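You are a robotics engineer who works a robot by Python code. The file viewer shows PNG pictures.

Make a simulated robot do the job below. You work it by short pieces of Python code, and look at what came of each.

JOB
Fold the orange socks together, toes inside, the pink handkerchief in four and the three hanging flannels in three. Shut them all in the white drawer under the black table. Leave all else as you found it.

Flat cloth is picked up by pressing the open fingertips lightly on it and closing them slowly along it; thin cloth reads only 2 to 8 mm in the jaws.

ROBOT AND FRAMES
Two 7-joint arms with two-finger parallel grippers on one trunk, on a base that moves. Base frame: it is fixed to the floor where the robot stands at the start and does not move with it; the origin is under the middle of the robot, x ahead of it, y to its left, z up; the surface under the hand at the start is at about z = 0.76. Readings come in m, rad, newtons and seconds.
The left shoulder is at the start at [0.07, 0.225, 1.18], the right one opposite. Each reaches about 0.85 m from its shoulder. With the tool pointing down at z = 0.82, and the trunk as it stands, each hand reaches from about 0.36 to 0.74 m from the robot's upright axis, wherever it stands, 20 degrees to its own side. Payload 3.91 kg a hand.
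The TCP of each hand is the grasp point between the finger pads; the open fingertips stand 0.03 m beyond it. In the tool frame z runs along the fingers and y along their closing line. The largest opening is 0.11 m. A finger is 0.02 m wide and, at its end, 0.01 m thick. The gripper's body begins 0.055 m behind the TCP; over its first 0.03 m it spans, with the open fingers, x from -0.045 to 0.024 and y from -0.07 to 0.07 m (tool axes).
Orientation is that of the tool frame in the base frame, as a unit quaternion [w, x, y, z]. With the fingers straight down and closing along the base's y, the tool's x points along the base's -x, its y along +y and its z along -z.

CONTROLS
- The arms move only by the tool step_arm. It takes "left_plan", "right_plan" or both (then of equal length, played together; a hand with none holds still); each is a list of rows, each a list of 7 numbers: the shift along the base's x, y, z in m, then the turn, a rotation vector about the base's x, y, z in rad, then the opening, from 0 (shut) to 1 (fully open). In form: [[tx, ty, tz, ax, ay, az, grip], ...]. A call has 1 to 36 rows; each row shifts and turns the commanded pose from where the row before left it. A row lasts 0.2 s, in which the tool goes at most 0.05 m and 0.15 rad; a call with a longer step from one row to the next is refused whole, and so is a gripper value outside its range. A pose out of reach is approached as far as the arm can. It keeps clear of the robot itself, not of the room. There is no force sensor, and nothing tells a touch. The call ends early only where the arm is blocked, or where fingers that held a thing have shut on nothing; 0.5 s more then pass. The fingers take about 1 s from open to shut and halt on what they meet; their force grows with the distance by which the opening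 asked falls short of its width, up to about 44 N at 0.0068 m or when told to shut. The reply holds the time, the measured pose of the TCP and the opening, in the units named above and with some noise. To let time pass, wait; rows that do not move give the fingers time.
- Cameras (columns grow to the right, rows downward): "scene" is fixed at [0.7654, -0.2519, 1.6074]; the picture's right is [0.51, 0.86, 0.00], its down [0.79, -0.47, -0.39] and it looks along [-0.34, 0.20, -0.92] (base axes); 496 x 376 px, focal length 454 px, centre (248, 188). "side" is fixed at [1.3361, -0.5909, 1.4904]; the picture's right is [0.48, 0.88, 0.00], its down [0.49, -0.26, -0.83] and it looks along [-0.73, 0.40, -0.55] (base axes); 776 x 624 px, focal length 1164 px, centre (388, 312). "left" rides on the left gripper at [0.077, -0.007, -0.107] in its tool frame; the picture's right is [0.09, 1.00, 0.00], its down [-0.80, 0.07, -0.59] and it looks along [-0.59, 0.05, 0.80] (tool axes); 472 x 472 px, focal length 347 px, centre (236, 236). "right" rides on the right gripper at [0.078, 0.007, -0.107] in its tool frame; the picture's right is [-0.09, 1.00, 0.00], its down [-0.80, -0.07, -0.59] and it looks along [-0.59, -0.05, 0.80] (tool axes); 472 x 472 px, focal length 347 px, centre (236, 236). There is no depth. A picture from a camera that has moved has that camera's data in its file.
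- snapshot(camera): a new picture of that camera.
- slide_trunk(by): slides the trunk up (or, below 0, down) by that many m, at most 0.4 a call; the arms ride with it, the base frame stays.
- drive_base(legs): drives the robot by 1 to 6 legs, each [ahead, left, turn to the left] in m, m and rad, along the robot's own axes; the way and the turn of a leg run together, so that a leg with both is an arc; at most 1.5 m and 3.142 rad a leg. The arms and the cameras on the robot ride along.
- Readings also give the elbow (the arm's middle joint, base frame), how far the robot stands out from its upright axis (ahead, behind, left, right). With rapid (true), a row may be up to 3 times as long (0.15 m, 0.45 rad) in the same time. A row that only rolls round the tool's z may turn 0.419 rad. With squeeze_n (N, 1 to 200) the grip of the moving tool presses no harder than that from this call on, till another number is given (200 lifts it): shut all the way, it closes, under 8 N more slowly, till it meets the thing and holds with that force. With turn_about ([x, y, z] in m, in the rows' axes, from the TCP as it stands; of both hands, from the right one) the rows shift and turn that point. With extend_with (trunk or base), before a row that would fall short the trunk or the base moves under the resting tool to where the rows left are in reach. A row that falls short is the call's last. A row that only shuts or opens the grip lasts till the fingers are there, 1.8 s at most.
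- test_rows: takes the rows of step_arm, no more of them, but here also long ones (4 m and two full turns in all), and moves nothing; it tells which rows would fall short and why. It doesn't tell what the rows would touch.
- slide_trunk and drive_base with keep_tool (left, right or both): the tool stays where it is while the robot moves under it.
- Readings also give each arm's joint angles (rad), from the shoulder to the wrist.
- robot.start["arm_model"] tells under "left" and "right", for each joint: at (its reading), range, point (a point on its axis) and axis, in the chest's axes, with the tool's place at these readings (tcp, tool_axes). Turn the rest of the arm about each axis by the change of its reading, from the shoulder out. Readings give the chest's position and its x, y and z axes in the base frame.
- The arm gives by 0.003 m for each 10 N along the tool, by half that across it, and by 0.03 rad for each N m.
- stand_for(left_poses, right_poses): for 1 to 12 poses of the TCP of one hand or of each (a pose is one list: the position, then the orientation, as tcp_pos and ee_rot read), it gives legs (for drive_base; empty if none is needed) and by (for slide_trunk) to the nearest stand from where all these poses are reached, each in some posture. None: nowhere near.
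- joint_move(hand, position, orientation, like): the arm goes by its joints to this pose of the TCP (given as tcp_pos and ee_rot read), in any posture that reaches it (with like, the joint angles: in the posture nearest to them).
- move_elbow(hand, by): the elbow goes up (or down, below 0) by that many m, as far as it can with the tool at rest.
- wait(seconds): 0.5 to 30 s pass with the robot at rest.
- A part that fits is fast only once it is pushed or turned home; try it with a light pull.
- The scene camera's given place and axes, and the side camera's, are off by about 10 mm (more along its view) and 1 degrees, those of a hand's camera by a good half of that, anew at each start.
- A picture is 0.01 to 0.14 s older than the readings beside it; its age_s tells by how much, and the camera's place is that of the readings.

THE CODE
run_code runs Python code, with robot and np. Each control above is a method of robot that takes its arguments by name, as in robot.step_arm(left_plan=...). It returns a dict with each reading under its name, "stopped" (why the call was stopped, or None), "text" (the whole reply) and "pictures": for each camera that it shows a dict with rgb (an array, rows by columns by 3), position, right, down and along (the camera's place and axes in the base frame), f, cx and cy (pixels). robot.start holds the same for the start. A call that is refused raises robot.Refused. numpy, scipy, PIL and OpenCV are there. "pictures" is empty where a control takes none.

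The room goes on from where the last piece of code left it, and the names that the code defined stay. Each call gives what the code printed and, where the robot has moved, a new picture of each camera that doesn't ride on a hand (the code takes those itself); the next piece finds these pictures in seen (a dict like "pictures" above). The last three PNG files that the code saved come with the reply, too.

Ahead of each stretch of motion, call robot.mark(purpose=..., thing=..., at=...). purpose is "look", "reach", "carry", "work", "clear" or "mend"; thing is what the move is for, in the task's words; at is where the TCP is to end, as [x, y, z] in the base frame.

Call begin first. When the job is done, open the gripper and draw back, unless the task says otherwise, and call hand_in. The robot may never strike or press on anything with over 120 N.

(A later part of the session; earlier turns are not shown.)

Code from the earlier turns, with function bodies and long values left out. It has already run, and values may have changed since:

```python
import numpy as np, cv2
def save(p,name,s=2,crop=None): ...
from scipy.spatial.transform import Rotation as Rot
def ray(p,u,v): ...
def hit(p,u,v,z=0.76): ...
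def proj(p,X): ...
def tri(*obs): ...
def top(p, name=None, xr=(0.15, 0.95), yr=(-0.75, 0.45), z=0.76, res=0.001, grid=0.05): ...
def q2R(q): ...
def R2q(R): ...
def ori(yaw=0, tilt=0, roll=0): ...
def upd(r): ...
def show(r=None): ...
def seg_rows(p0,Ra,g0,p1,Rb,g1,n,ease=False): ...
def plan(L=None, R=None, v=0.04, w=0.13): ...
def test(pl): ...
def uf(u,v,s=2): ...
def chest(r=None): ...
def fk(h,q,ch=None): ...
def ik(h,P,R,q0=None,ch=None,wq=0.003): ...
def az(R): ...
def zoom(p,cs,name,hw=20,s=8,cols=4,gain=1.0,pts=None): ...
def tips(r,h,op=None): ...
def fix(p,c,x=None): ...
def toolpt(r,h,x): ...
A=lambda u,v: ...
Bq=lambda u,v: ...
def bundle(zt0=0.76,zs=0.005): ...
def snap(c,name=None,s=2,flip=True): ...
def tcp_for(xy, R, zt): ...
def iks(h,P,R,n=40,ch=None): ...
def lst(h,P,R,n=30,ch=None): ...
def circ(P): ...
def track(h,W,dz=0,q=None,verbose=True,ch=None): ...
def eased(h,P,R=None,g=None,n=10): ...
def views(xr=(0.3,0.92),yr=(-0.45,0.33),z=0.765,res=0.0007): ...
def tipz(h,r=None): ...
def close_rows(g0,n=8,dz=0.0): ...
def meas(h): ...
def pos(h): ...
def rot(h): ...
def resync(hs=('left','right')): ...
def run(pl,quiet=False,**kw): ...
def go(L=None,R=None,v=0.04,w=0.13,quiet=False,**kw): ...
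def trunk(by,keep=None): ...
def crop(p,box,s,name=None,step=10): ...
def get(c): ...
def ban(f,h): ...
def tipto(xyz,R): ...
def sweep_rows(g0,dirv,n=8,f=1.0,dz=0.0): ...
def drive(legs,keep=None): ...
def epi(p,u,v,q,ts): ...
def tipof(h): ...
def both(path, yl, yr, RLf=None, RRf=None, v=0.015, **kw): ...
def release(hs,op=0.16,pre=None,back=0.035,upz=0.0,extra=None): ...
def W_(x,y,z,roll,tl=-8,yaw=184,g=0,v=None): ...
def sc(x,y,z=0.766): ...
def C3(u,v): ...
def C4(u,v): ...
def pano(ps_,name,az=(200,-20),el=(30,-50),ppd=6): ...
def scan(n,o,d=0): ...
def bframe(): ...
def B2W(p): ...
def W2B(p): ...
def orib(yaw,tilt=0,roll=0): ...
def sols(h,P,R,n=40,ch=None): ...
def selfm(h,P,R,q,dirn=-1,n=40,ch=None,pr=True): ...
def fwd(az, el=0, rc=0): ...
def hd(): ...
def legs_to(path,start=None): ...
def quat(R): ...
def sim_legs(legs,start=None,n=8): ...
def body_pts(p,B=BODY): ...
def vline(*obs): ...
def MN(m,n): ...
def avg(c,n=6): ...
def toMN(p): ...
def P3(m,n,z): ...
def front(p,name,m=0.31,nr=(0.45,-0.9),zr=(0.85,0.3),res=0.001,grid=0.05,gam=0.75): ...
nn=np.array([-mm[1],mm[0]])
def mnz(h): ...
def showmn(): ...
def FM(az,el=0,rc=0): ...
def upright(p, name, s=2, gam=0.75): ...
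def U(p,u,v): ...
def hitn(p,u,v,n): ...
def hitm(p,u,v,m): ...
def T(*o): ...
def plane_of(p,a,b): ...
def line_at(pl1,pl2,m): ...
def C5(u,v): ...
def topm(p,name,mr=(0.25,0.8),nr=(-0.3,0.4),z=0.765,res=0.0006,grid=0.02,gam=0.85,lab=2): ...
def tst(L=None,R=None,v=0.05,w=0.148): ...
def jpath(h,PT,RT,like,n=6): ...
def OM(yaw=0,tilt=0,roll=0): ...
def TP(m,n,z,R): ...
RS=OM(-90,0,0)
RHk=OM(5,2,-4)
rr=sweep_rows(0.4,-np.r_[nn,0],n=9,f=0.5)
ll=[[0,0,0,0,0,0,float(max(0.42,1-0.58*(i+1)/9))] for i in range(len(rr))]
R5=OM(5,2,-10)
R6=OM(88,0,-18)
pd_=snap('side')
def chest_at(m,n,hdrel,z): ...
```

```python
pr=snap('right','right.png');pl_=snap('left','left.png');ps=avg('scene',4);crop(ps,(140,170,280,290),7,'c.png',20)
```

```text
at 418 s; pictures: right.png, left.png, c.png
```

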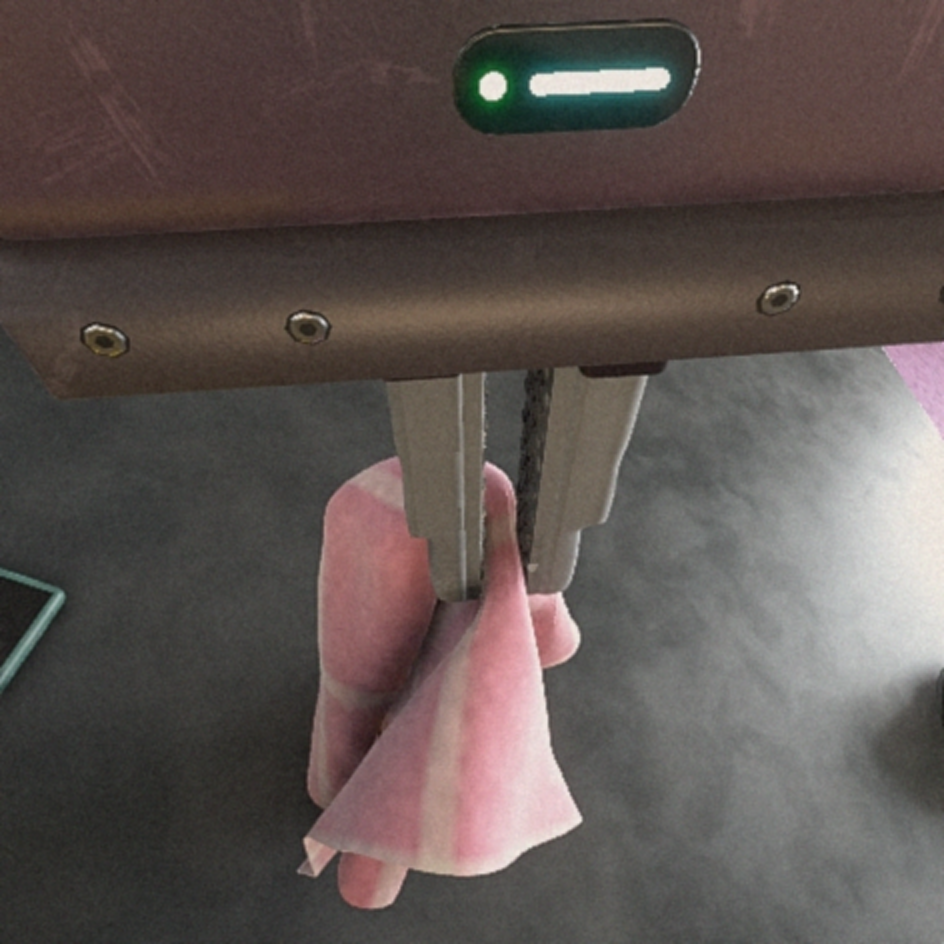

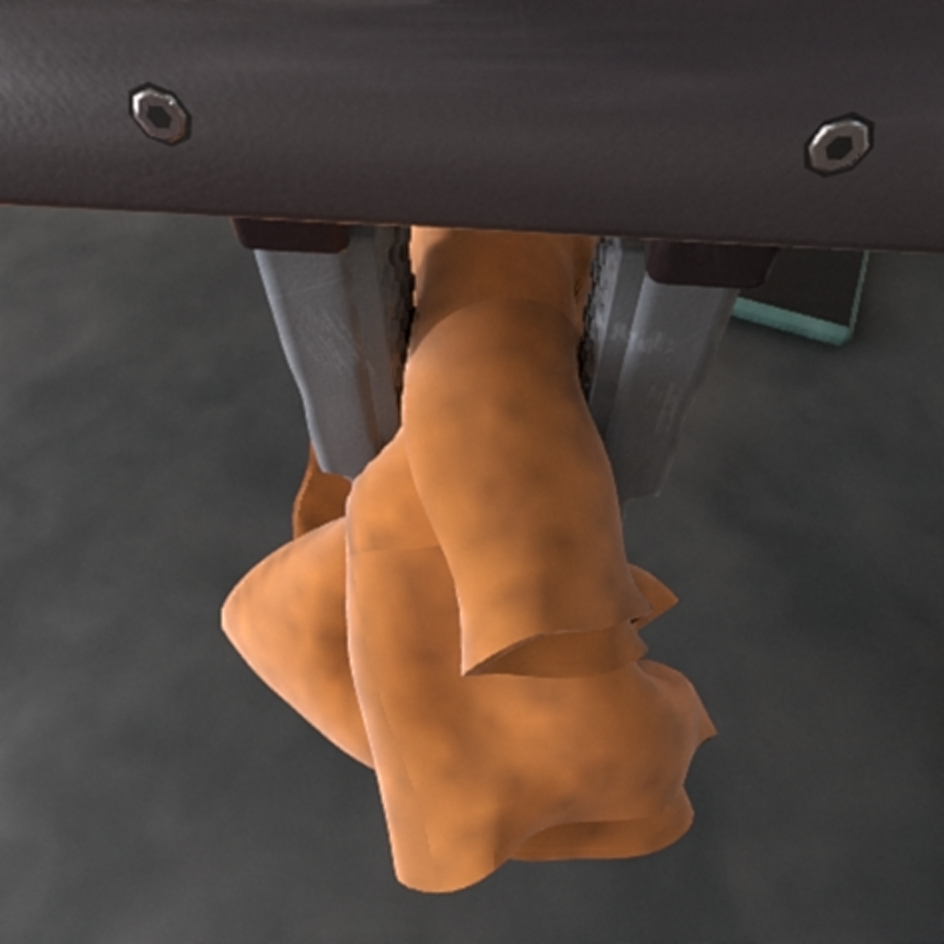

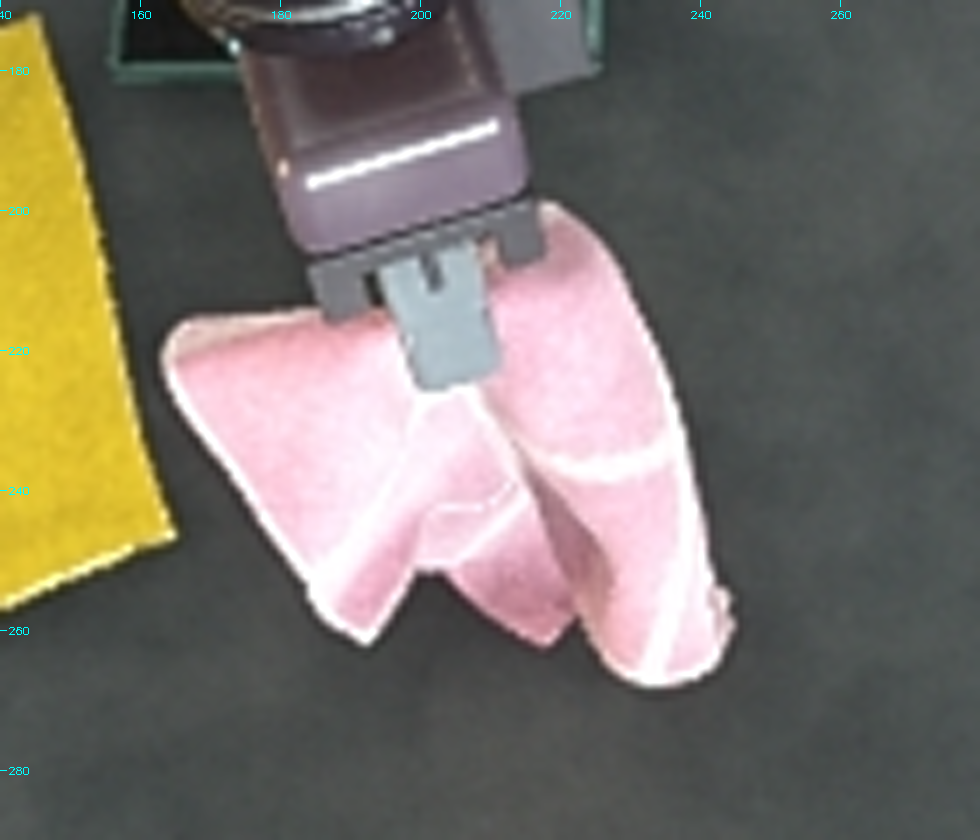

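```python
R7=OM(90,0,0)
for z in (1.05,1.0):
  for n in (0.50,):
    ch=chest_at(0.01,n,0,z);print('chest',z,'n',n)
    Rt=OM(-90,18,0)
    track('left',[(TP(0.50,0.59,0.72,RS),RS),(TP(0.44,0.47,0.66,RS),RS),(TP(0.44,0.365,0.53,Rt),Rt)],ch=ch)
    track('right',[(TP(0.55,0.34,0.93,R6),R6),(TP(0.57,0.55,0.8,R6),R6),(TP(0.575,0.55,0.64,R6),R6),(TP(0.46,0.55,0.55,R7),R7),(TP(0.405,0.55,0.53,R7),R7)],ch=ch)
```

```text
chest 1.05 n 0.5
[0.591 0.499 0.75 ] [ 1.8   0.38 -2.01  1.6  -1.22  0.2   1.21] err 0.0 m 0.25
[0.512 0.391 0.69 ] [ 1.63  0.06 -1.97  1.52 -1.18  0.08  1.46] err 0.0 m 0.29
[0.496 0.297 0.559] [ 1.29 -0.08 -2.07  1.15 -0.73  0.02  1.27] err 0.0 m 0.33
[0.589 0.246 0.959] [ 2.38  0.56 -2.14  1.78 -1.22  0.35  1.19] err 0.0 m 0.25
[0.644 0.45  0.829] [ 2.01 -0.06 -2.08  1.37 -1.09  0.22  1.48] err 0.0 m 0.34
[0.649 0.449 0.669] [ 1.67 -0.15 -2.25  1.18 -0.91  0.03  1.45] err 0.0 m 0.25
[0.544 0.467 0.58 ] [ 1.49 -0.15 -2.26  1.19 -0.91  0.16  1.42] err 0.0 m 0.25
[0.49  0.476 0.56 ] [ 1.45 -0.13 -2.26  1.34 -0.89  0.03  1.52] err 0.0 m 0.27
chest 1.0 n 0.5
[0.591 0.499 0.75 ] [ 1.95  0.37 -2.05  1.65 -1.22  0.33  1.25] err 0.0 m 0.25
[0.512 0.391 0.69 ] [ 1.79  0.07 -1.98  1.6  -1.17  0.21  1.53] err 0.0 m 0.3
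[0.496 0.297 0.559] [ 1.43 -0.05 -2.08  1.3  -0.75  0.05  1.39] err 0.0 m 0.36
[0.589 0.246 0.959] [ 2.52  0.51 -2.2   1.72 -1.22  0.5   1.16] err 0.0 m 0.25
[0.644 0.45  0.829] [ 2.14 -0.07 -2.1   1.38 -1.09  0.35  1.49] err 0.0 m 0.34
[0.649 0.449 0.669] [ 1.82 -0.15 -2.26  1.28 -0.91  0.13  1.52] err 0.0 m 0.26
[0.544 0.467 0.58 ] [ 1.65 -0.14 -2.27  1.33 -0.89  0.24  1.52] err 0.0 m 0.27
[0.49  0.476 0.56 ] [ 1.62 -0.12 -2.26  1.49 -0.88  0.1   1.63] err 0.0 m 0.28
at 418 s; pictures: none, as the robot has not moved
```

```python
robot.mark(purpose='carry',thing='orange socks and pink handkerchief',at=[float(x) for x in TP(0.50,0.57,0.85,RS)])
r=drive(legs_to([(*MN(0.0,0.49),-9.5)]))
trunk(-0.16,'both');showmn()
pl_=snap('left','left.png');pr=snap('right','right.png')
```

```text
left [0.5785 0.4849 0.8813] yaw/tilt/roll [-99.8  -0.2  -0. ] open 0.0251 J [ 1.74  0.36 -1.98  1.57 -1.22  0.15  1.19] elb [0.472, 0.738, 1.241]
right [0.5716 0.2326 0.9588] yaw/tilt/roll [ 78.2  -0.1 -18.2] open 0.0087 J [ 2.    0.67 -2.08  1.86 -1.14 -0.05  1.21] elb [0.306, 0.045, 1.295]
base [0.0734, 0.4818, -0.154] chest z 1.2016 t 430.3 stopped None
stands out [0.57, 0.26, 0.39, 0.47]
left [0.5789 0.4844 0.8825] yaw/tilt/roll [-99.8  -0.2  -0. ] open 0.0251 J [ 2.03  0.38 -1.85  1.59 -1.46  0.42  1.16] elb [0.447, 0.746, 1.163]
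right [0.5716 0.2321 0.9593] yaw/tilt/roll [ 78.2  -0.1 -18.2] open 0.0087 J [ 2.28  0.65 -1.94  1.78 -1.4   0.26  1.14] elb [0.274, 0.056, 1.199]
base [0.0733, 0.4817, -0.154] chest z 1.0415 t 433.4 stopped None
base mn [-0.007  0.487] hd rel 0.7 L [0.491 0.573 0.882] elb [0.318 0.81  1.163] R [0.525 0.323 0.959] elb [0.261 0.1   1.199]
at 434 s; pictures: scene, side, left.png, right.png
```

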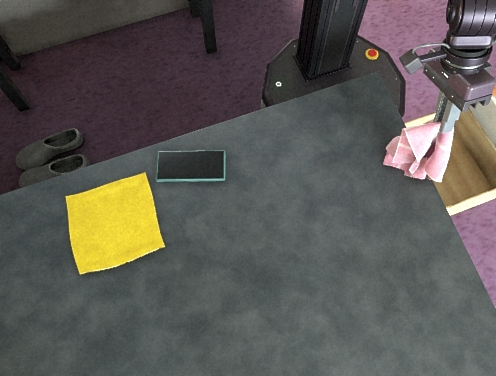

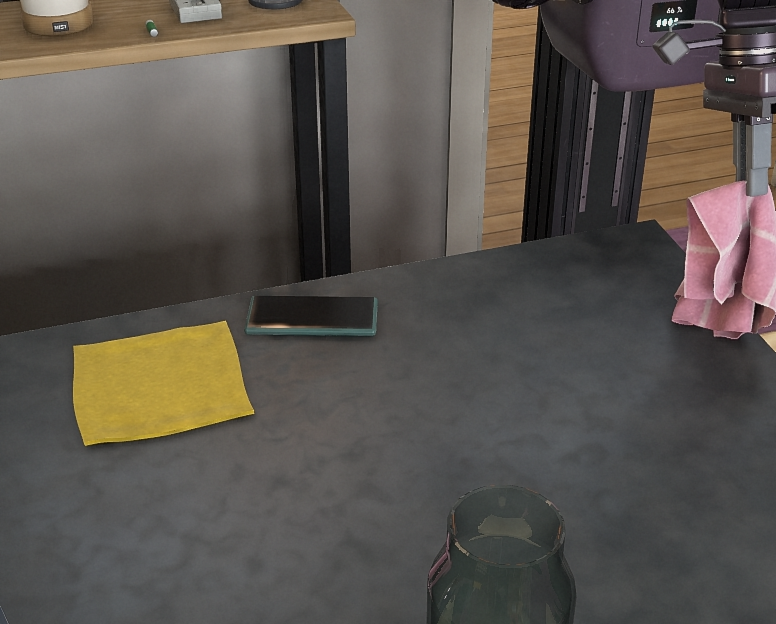

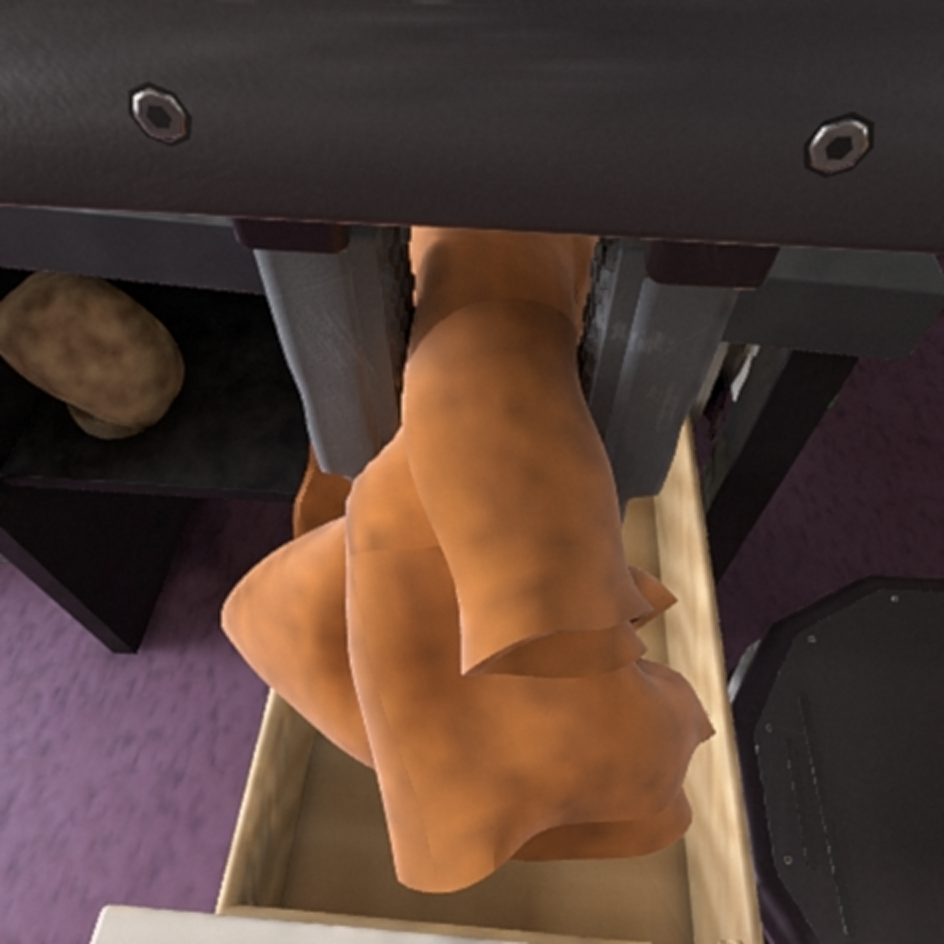

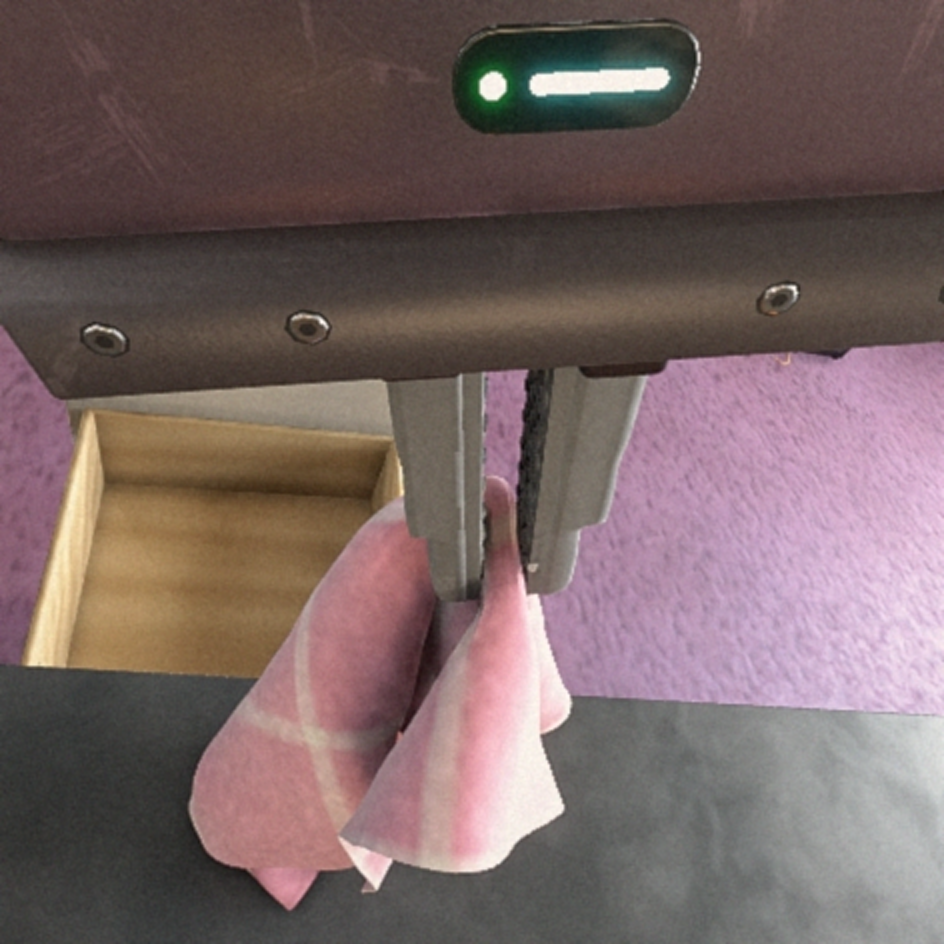

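```python
print('top far',T((pr,*uf(397,437)),(pl_,*uf(219,910))))
print('floor far',T((pr,*uf(371,497)),(pl_,*uf(283,905))))
for nm,uv in [('top near',(92,412)),('floor near',(103,484)),('top far',(397,437)),('floor far',(371,497))]:
    print(nm,[toMN(hitn(pr,*uf(*uv),n)).tolist() for n in (0.62,0.63)])
for nm,uv in [('near wall floor',(690,860)),('near wall floor2',(657,520)),('near wall top',(752,860)),('near wall top2',(697,480))]:
    print(nm,toMN(hit(pl_,*uf(*uv),0.51 if 'floor' in nm else 0.592)))
print('table edge',[toMN(hit(pr,*uf(*uv),0.76)).tolist() for uv in [(0,666),(250,678),(600,697),(940,716)]])
```

```text
top far (array([0.608, 0.632, 0.597]), [[0.1, -0.0], [0.2, 0.0]])
floor far (array([0.6  , 0.624, 0.514]), [[0.5, -0.0], [0.8, 0.1]])
top near [[0.37, 0.62, 0.606], [0.367, 0.63, 0.594]]
floor near [[0.37, 0.62, 0.511], [0.367, 0.63, 0.496]]
top far [[0.604, 0.62, 0.613], [0.607, 0.63, 0.601]]
floor far [[0.6, 0.62, 0.52], [0.603, 0.63, 0.505]]
near wall floor [0.369 0.582 0.51 ]
near wall floor2 [0.371 0.348 0.51 ]
near wall top [0.36  0.591 0.592]
near wall top2 [0.363 0.368 0.592]
table edge [[0.397, 0.363, 0.76], [0.489, 0.357, 0.76], [0.653, 0.346, 0.76], [0.871, 0.33, 0.76]]
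at 434 s; pictures: none, as the robot has not moved
```

```python
Ra=OM(-90,10,0);Rb_=OM(-90,22,0);Rc=OM(-90,28,0);R8=OM(90,0,-22)
Lw=[(TP(0.465,0.51,0.72,Ra),Ra,0.23,0.03),(TP(0.455,0.43,0.625,Rb_),Rb_,0.23,0.025),(TP(0.455,0.345,0.562,Rc),Rc,0.23,0.018)]
Rw=[(TP(0.60,0.24,0.955,R8),R8,0,0.03),(None,None,0),(None,None,0)]
if tst(L=Lw,R=Rw):
    robot.mark(purpose='carry',thing='orange socks',at=[float(x) for x in Lw[-1][0]])
    go(L=Lw,R=Rw);showmn();pl_=snap('left');upright(pl_,'left.png');pr=snap('right','right.png')
```

```text
16 every row is in reach
left lag mm [ 0.2  0.  -1.2] tipz 0.556
right lag mm [-0.3 -0.5 -0.7] tipz 0.9489
left [0.5082 0.2791 0.5873] yaw/tilt/roll [-99.6  27.9   0.2] open 0.0251 J [ 1.33  0.05 -2.    1.24 -0.61  0.08  1.2 ] elb [0.462, 0.647, 0.962]
right [0.62   0.139  0.9821] yaw/tilt/roll [ 80.4  -0.2 -21.9] open 0.0087 J [ 2.38  0.69 -2.16  1.57 -1.27  0.32  0.83] elb [0.252, 0.046, 1.209]
base [0.0733, 0.4817, -0.154] chest z 1.0421 t 438.3 stopped None
base mn [-0.007  0.487] hd rel 0.7 L [0.455 0.359 0.587] elb [0.349 0.714 0.962] R [0.589 0.239 0.982] elb [0.241 0.087 1.209]
at 439 s; pictures: scene, side, left.png, right.png
```

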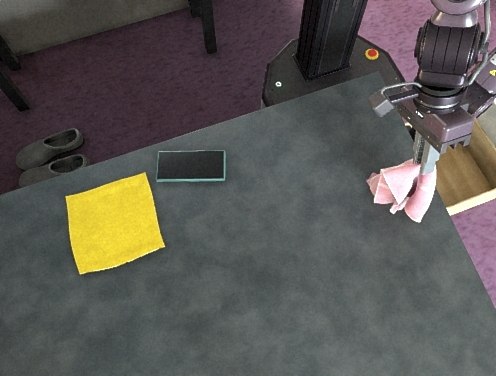

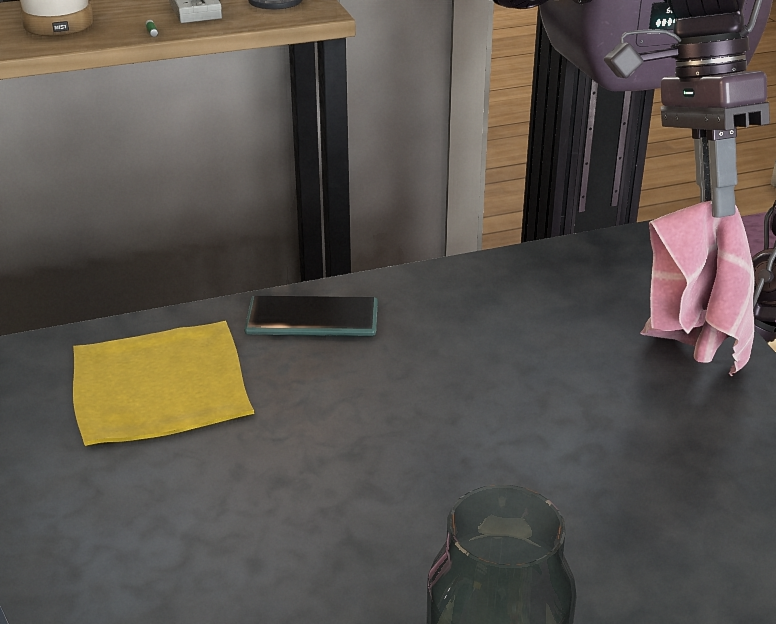

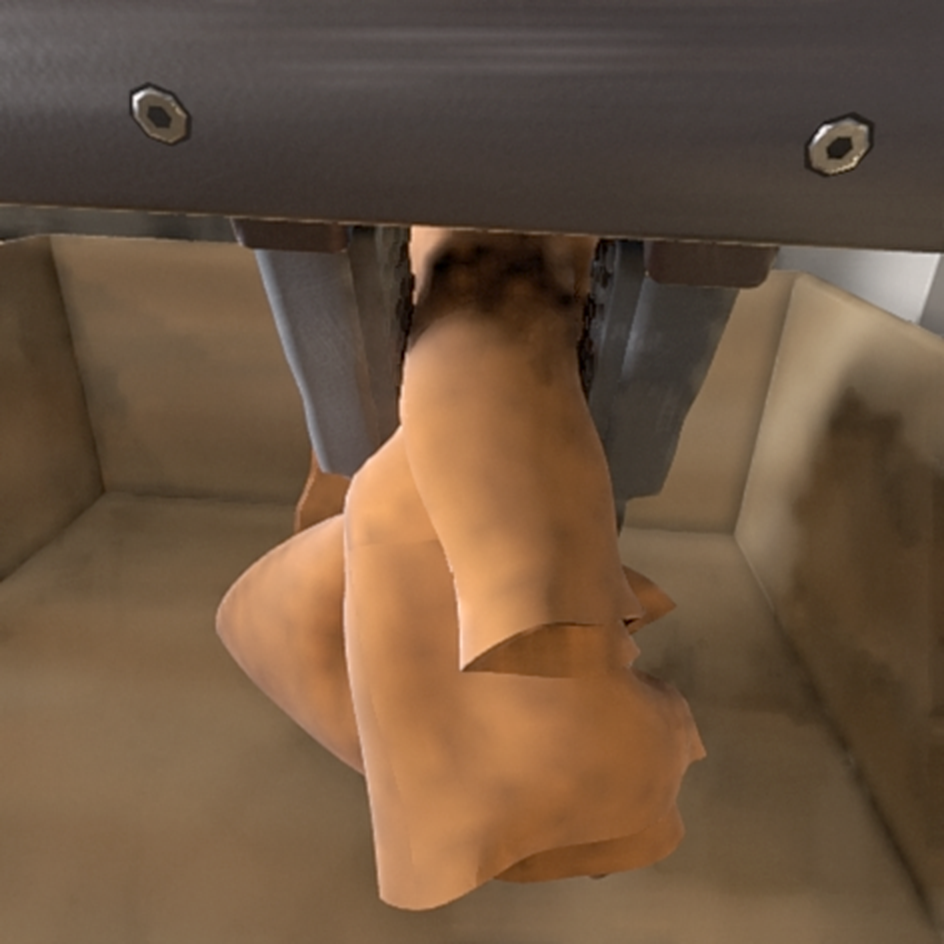

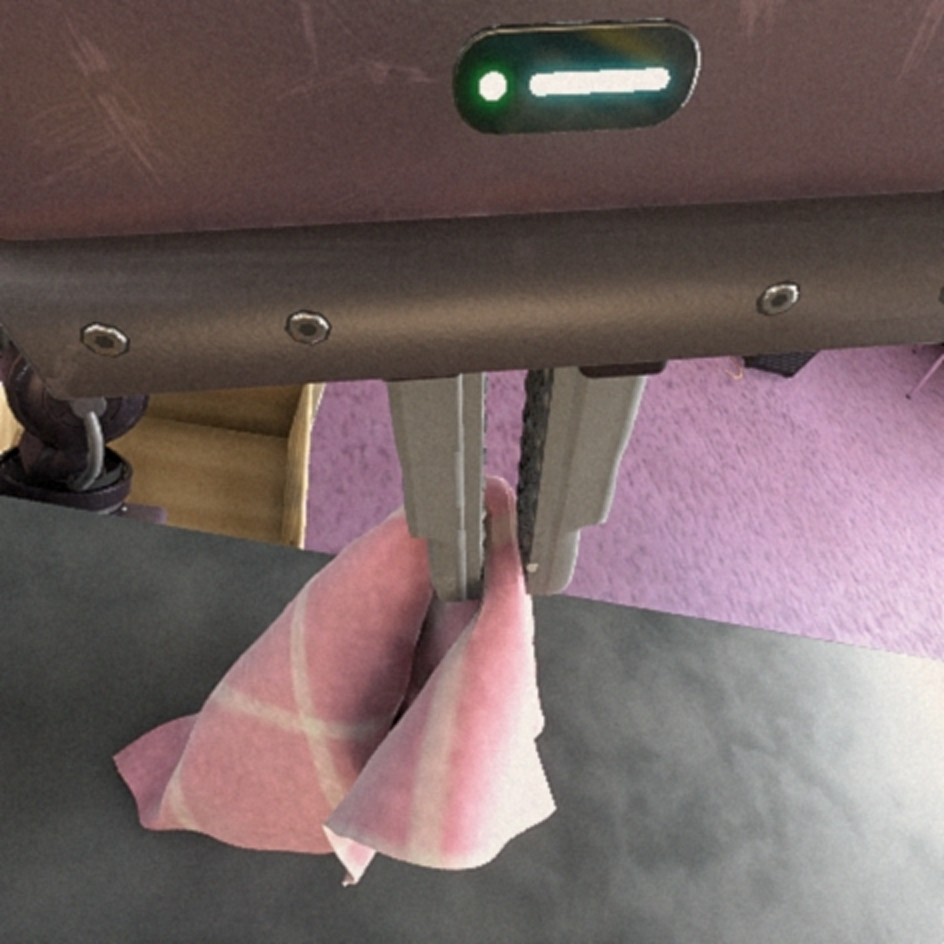

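```python
print('back wall',[toMN(hit(*U(pl_,*uv),0.512)).tolist() for uv in [(104,491),(735,535)]])
za=Rc.apply([0,0,1])
p=TP(0.457,0.335,0.533,Rc)
robot.mark(purpose='carry',thing='orange socks',at=[float(x) for x in p])
go(L=[(p,Rc,0.23,0.008),(None,None,0.35),(None,None,0.5),(None,None,0.65),(None,None,0.8),(None,None,0.85)],quiet=True)
robot.mark(purpose='clear',thing='orange socks',at=[float(x) for x in p-0.12*za])
go(L=[(p-0.04*za,Rc,0.88,0.01),(p-0.12*za,Rc,0.88,0.025)])
pl_=snap('left');upright(pl_,'left.png')
```

```text
back wall [[0.596, 0.257, 0.512], [0.376, 0.257, 0.512]]
left lag mm [ 0.8  0.4 -1. ] tipz 0.6332
left [0.5184 0.3248 0.6644] yaw/tilt/roll [-99.6  28.2  -0. ] open 0.0961 J [ 1.5   0.26 -1.95  1.52 -0.7   0.1   1.27] elb [0.476, 0.707, 1.012]
right [0.6201 0.1389 0.9823] yaw/tilt/roll [ 80.4  -0.2 -21.9] open 0.0087 J [ 2.38  0.69 -2.16  1.56 -1.27  0.32  0.83] elb [0.251, 0.047, 1.208]
base [0.0733, 0.4817, -0.154] chest z 1.0398 t 444.0 stopped None
at 444 s; pictures: scene, side, left.png
```

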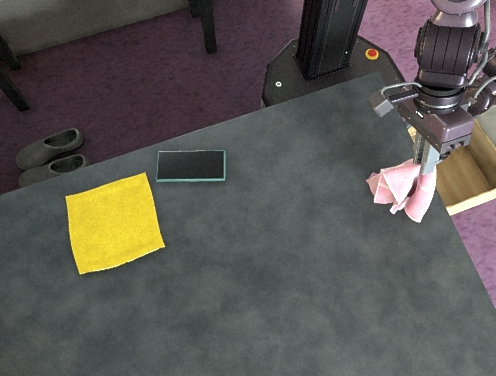

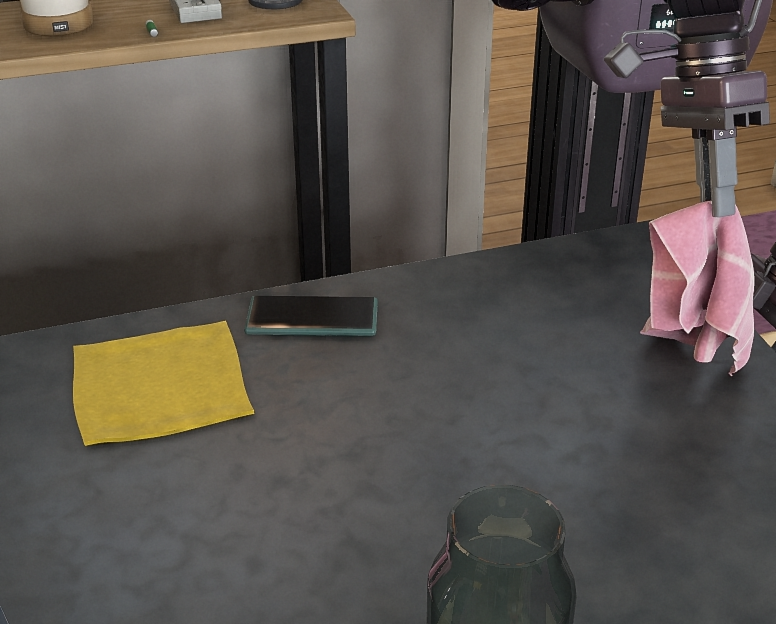

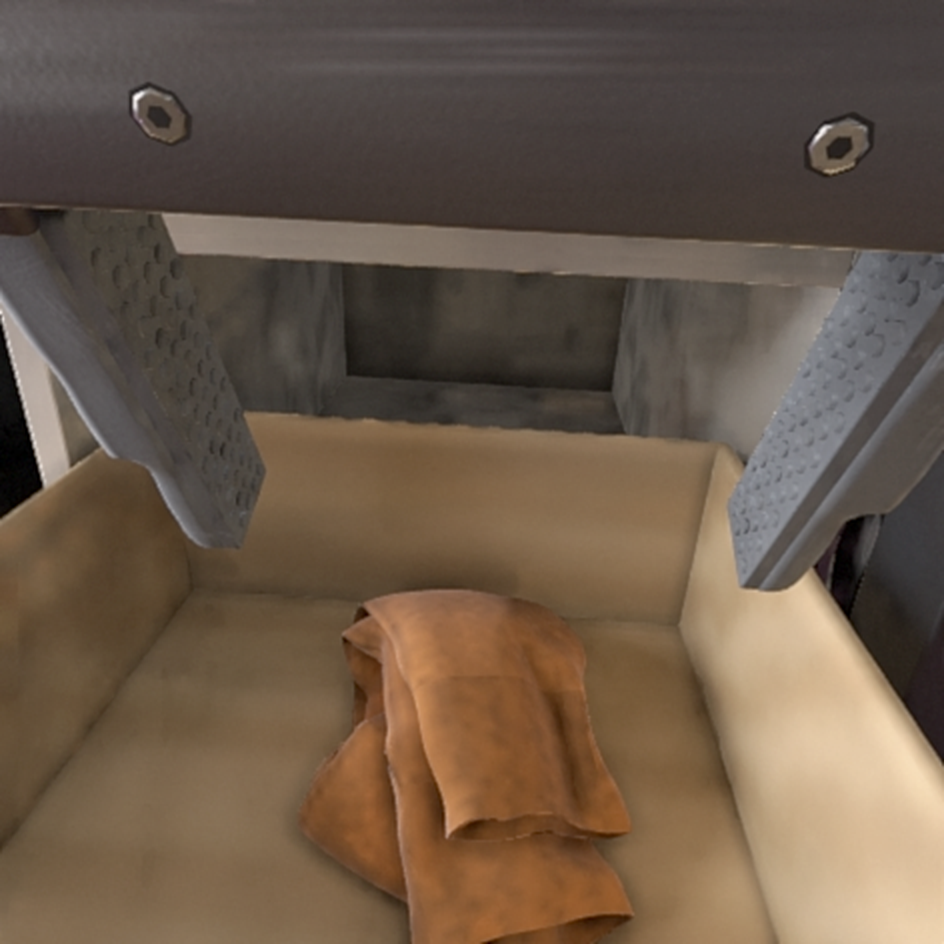

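```python
Ra=OM(-80,25,8)
robot.mark(purpose='clear',thing='orange socks',at=[float(x) for x in TP(0.52,0.50,0.84,Ra)])
go(L=[(TP(0.465,0.44,0.72,Rc),Rc,0.6,0.035),(TP(0.52,0.50,0.84,Ra),Ra,0.6,0.04)])
pl_=avg('left',3);upright(pl_,'left.png');pd_=avg('side',2);crop(pd_,(600,170,776,400),5,'c.png',20);ps=avg('scene',4);crop(ps,(350,130,470,250),7,'t1.png',20)
```

```text
left lag mm [ 0.4  0.4 -0.9] tipz 0.8292
left [0.5915 0.4202 0.866 ] yaw/tilt/roll [-89.8  25.    8.3] open 0.0661 J [ 1.9   0.57 -1.79  1.78 -1.01  0.18  1.49] elb [0.446, 0.801, 1.123]
right [0.6203 0.1392 0.982 ] yaw/tilt/roll [ 80.4  -0.2 -21.9] open 0.0087 J [ 2.38  0.69 -2.16  1.56 -1.27  0.32  0.83] elb [0.252, 0.046, 1.209]
base [0.0733, 0.4817, -0.154] chest z 1.0414 t 446.0 stopped None
at 447 s; pictures: scene, side, left.png, c.png, t1.png
```

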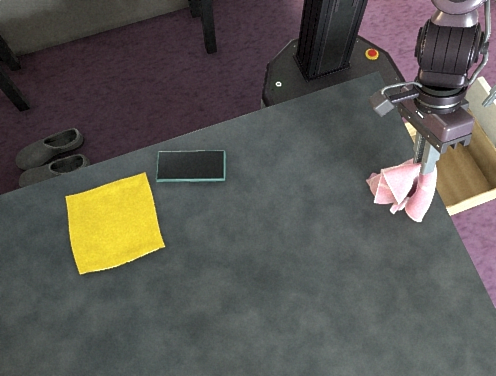

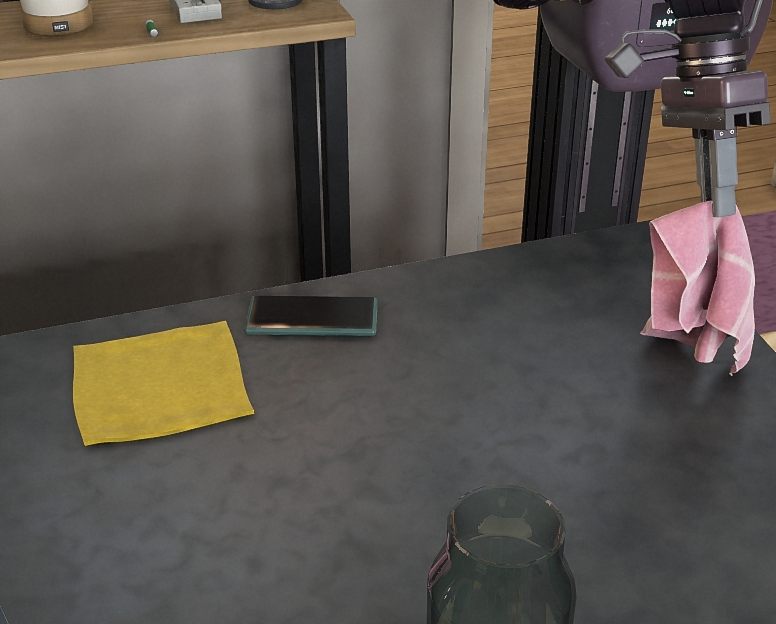

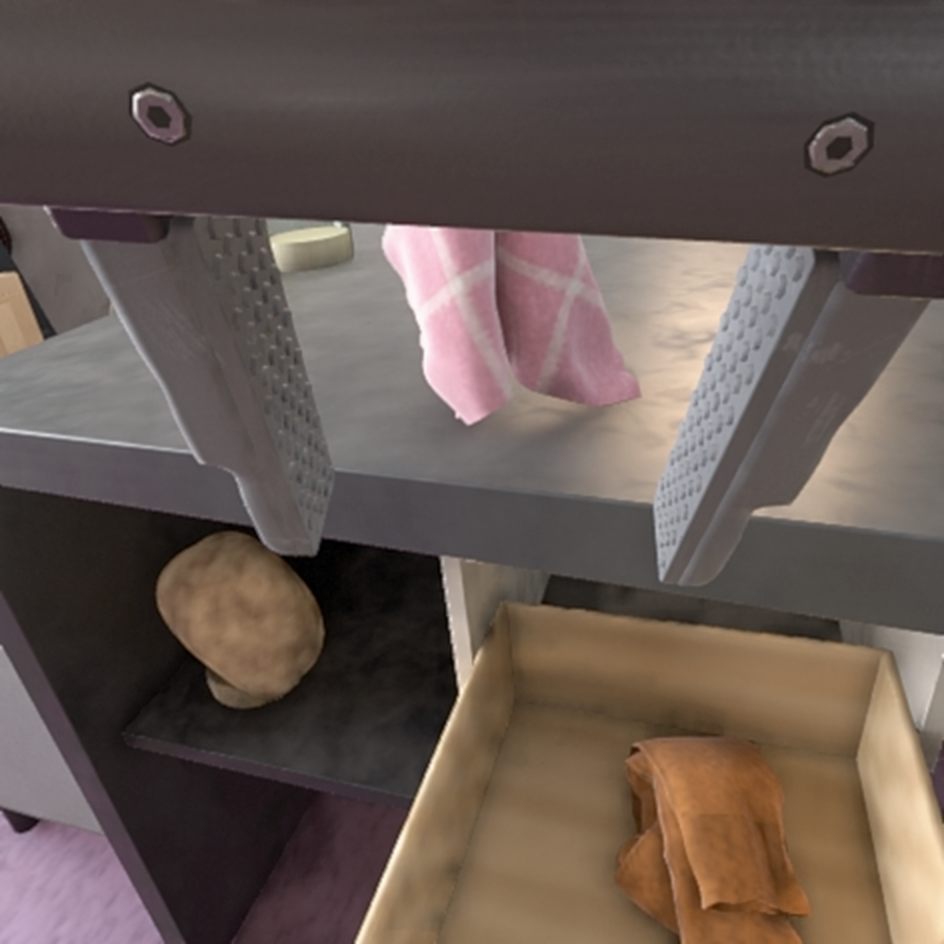

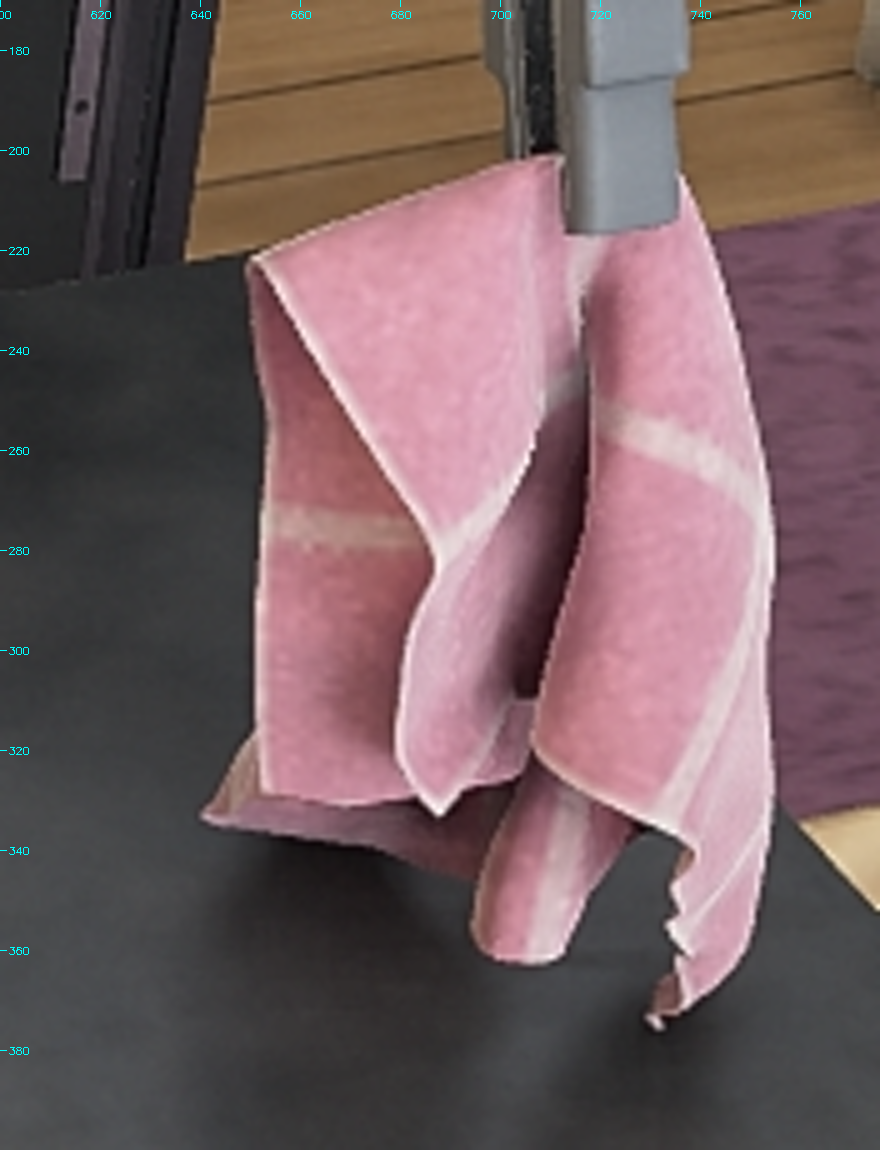

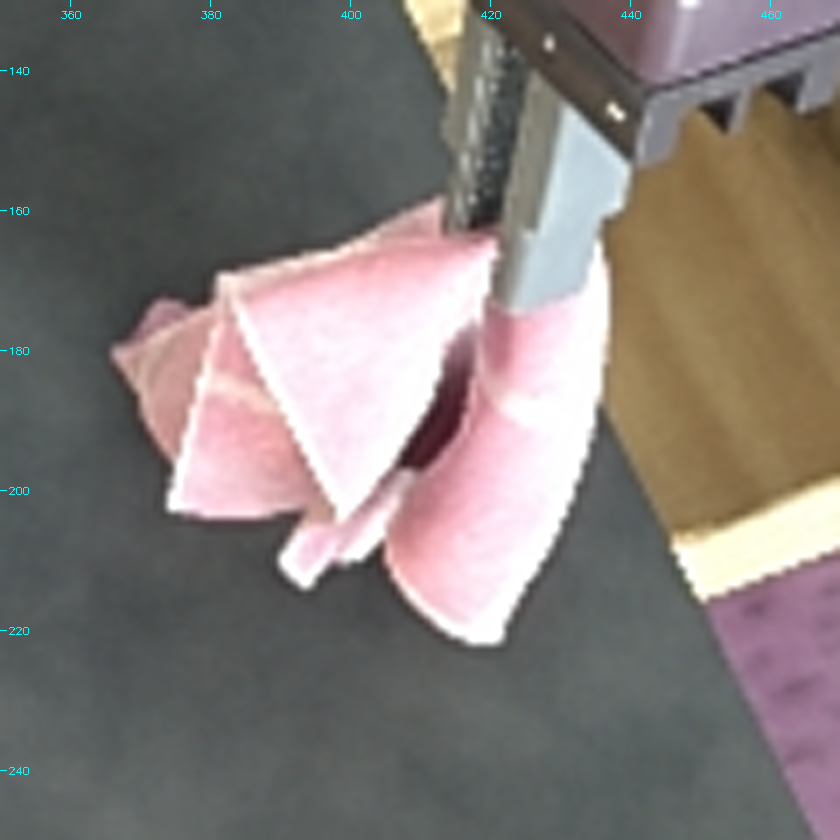

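```python
Ra=OM(90,12,-15);Rb_=OM(90,22,-8)
Rw=[(TP(0.57,0.275,0.935,R8),R8,0,0.02),(TP(0.56,0.19,0.86,Ra),Ra,0,0.018),(TP(0.555,0.11,0.80,Rb_),Rb_,0,0.018),(TP(0.555,0.05,0.778,Rb_),Rb_,0,0.015)]
if tst(R=Rw):
    robot.mark(purpose='mend',thing='pink handkerchief',at=[float(x) for x in Rw[-1][0]])
    go(R=Rw);showmn();pd_=avg('side',2);crop(pd_,(440,200,776,480),3,'c.png',20);pr=snap('right','right.png');pl_=snap('left');upright(pl_,'left.png')
```

```text
21 every row is in reach
right lag mm [-0.7  0.4 -0.4] tipz 0.772
left [0.5914 0.4202 0.8659] yaw/tilt/roll [-89.8  25.    8.3] open 0.0661 J [ 1.9   0.58 -1.79  1.78 -1.01  0.18  1.49] elb [0.446, 0.802, 1.123]
right [ 0.549  -0.0522  0.8051] yaw/tilt/roll [80.3 22.  -7.8] open 0.0087 J [ 1.96  1.05 -2.19  1.11 -1.2   0.66  0.16] elb [0.222, -0.023, 1.094]
base [0.0733, 0.4817, -0.154] chest z 1.0426 t 451.7 stopped None
base mn [-0.007  0.487] hd rel 0.7 L [0.514 0.512 0.866] elb [0.308 0.865 1.123] R [0.55  0.039 0.805] elb [0.223 0.014 1.094]
at 452 s; pictures: scene, side, c.png, right.png, left.png
```

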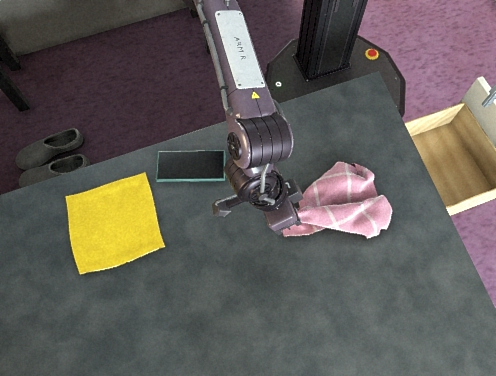

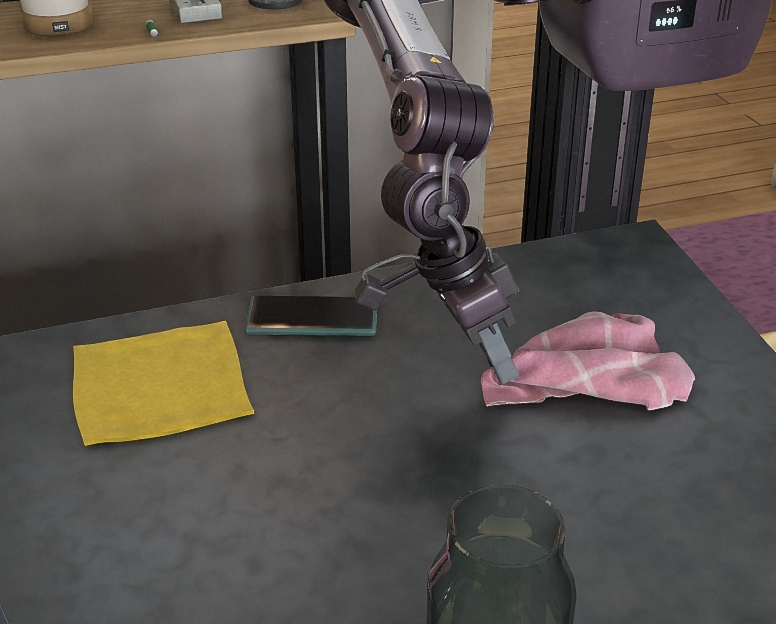

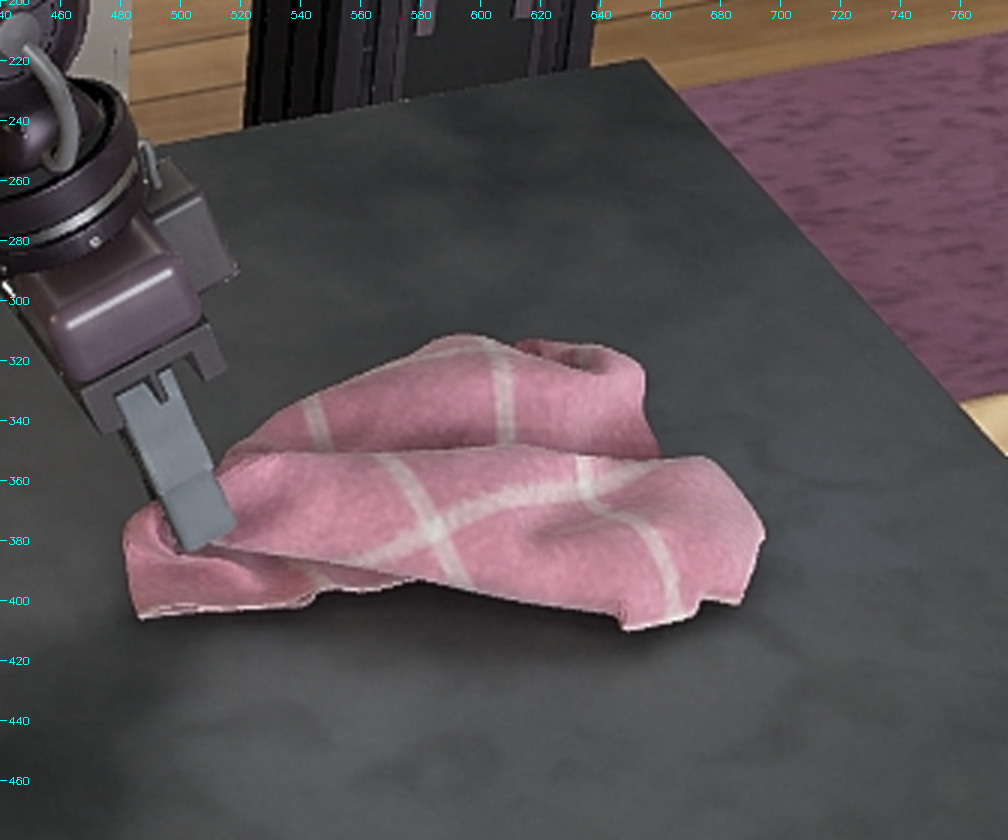

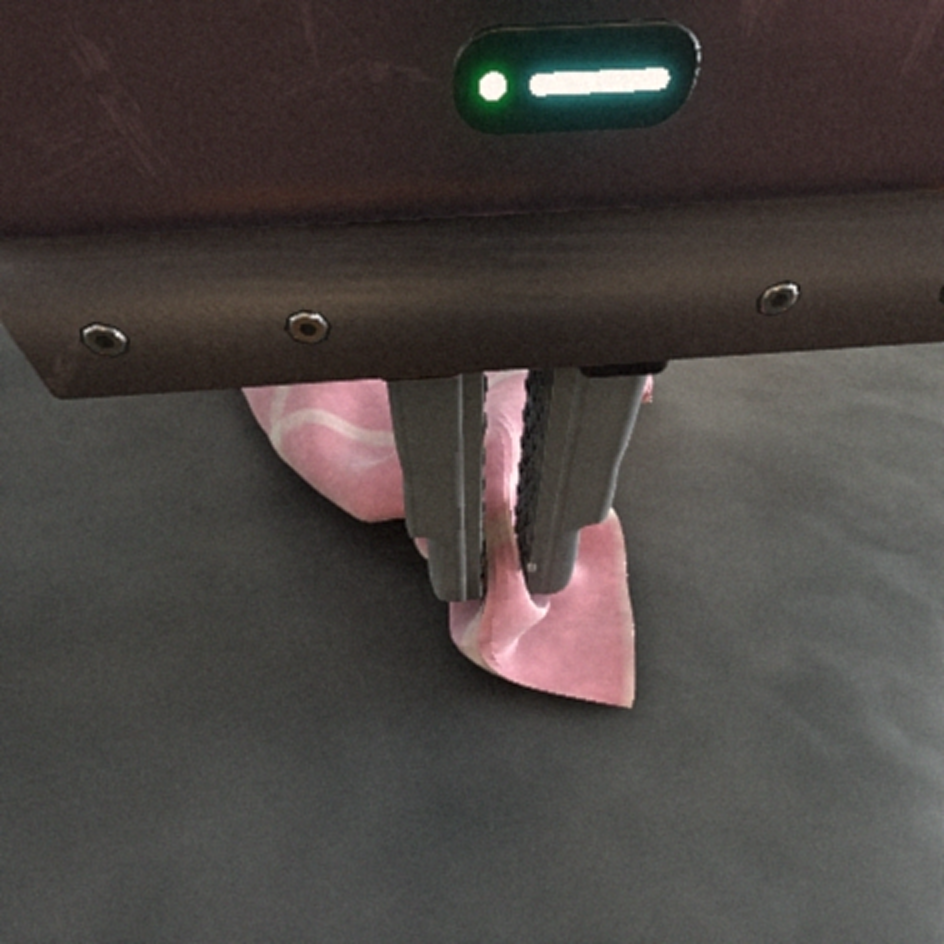

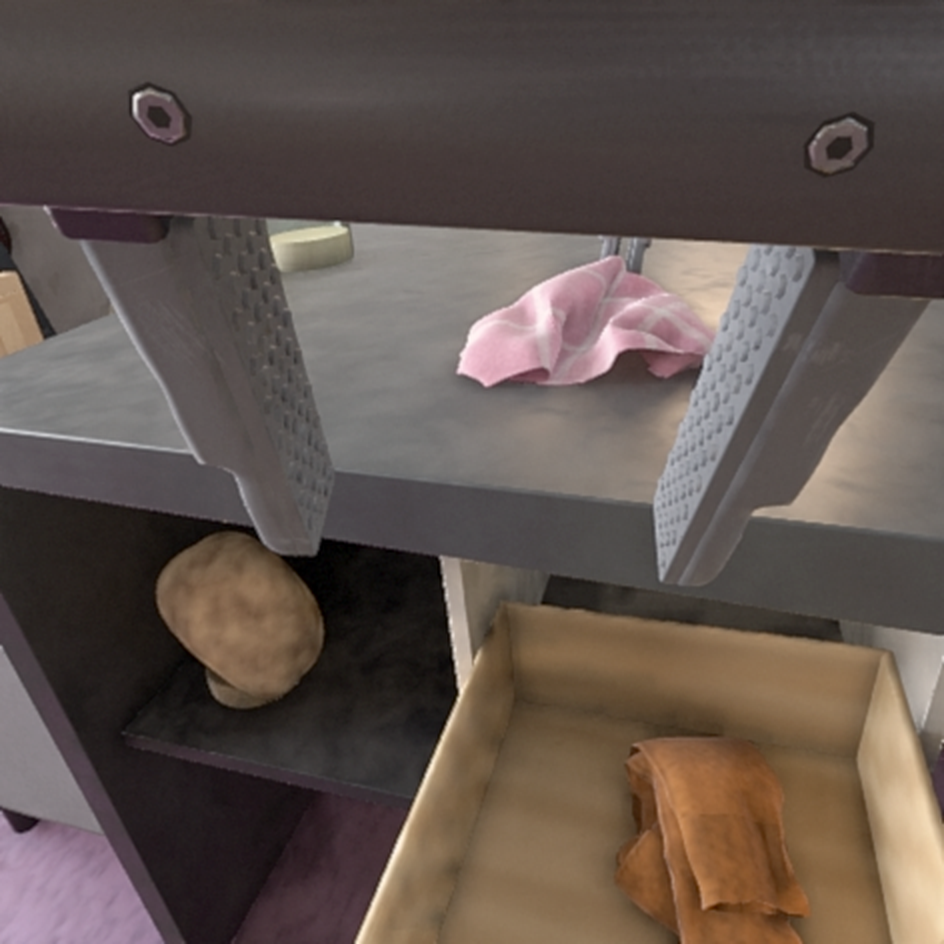

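```python
robot.mark(purpose='mend',thing='pink handkerchief',at=[float(x) for x in TP(0.53,0.0,0.86,Rb_)])
za=Rb_.apply([0,0,1]);p=pos('right')
go(R=[(p,None,0.2),(p,None,0.25),(p-0.02*za,None,0.25,0.008),(TP(0.53,0.0,0.84,Rb_),Rb_,0.3,0.025)],quiet=True)
trunk(0.12)
r=drive(legs_to([(*MN(0.0,0.14),-9.5)]),keep='right');showmn()
ps=avg('scene',4);pd_=avg('side',2);topm(ps,'t1.png',mr=(0.38,0.72),nr=(-0.06,0.32),res=0.0004);topm(pd_,'t2.png',mr=(0.38,0.72),nr=(-0.06,0.32),res=0.0004)
pl_=snap('left','left.png')
```

```text
left [0.5922 0.4199 0.9851] yaw/tilt/roll [-89.8  25.    8.3] open 0.0661 J [ 1.9   0.58 -1.78  1.78 -1.01  0.18  1.48] elb [0.446, 0.802, 1.242]
right [ 0.517  -0.098   0.9861] yaw/tilt/roll [80.3 22.2 -7.9] open 0.0327 J [ 2.14  1.04 -2.32  0.98 -1.41  0.76 -0.06] elb [0.211, -0.021, 1.239]
base [0.0733, 0.4817, -0.154] chest z 1.1617 t 461.2 stopped None
left [0.5386 0.066  0.9861] yaw/tilt/roll [-90.8  25.    8.3] open 0.0661 J [ 1.9   0.58 -1.78  1.78 -1.02  0.18  1.49] elb [0.4, 0.449, 1.242]
right [ 0.5145 -0.1016  0.9873] yaw/tilt/roll [79.8 22.1 -7.9] open 0.0327 J [ 2.01  0.85 -1.93  1.79 -1.07  0.38  1.06] elb [0.206, -0.34, 1.246]
base [0.0216, 0.1413, -0.172] chest z 1.1613 t 468.8 stopped None
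stands out [0.57, 0.26, 0.44, 0.52]
base mn [-0.002  0.143] hd rel -0.4 L [0.52  0.154 0.986] elb [0.32  0.509 1.242] R [ 0.524 -0.015  0.987] elb [ 0.259 -0.301  1.246]
at 469 s; pictures: scene, side, t1.png, t2.png, left.png
```

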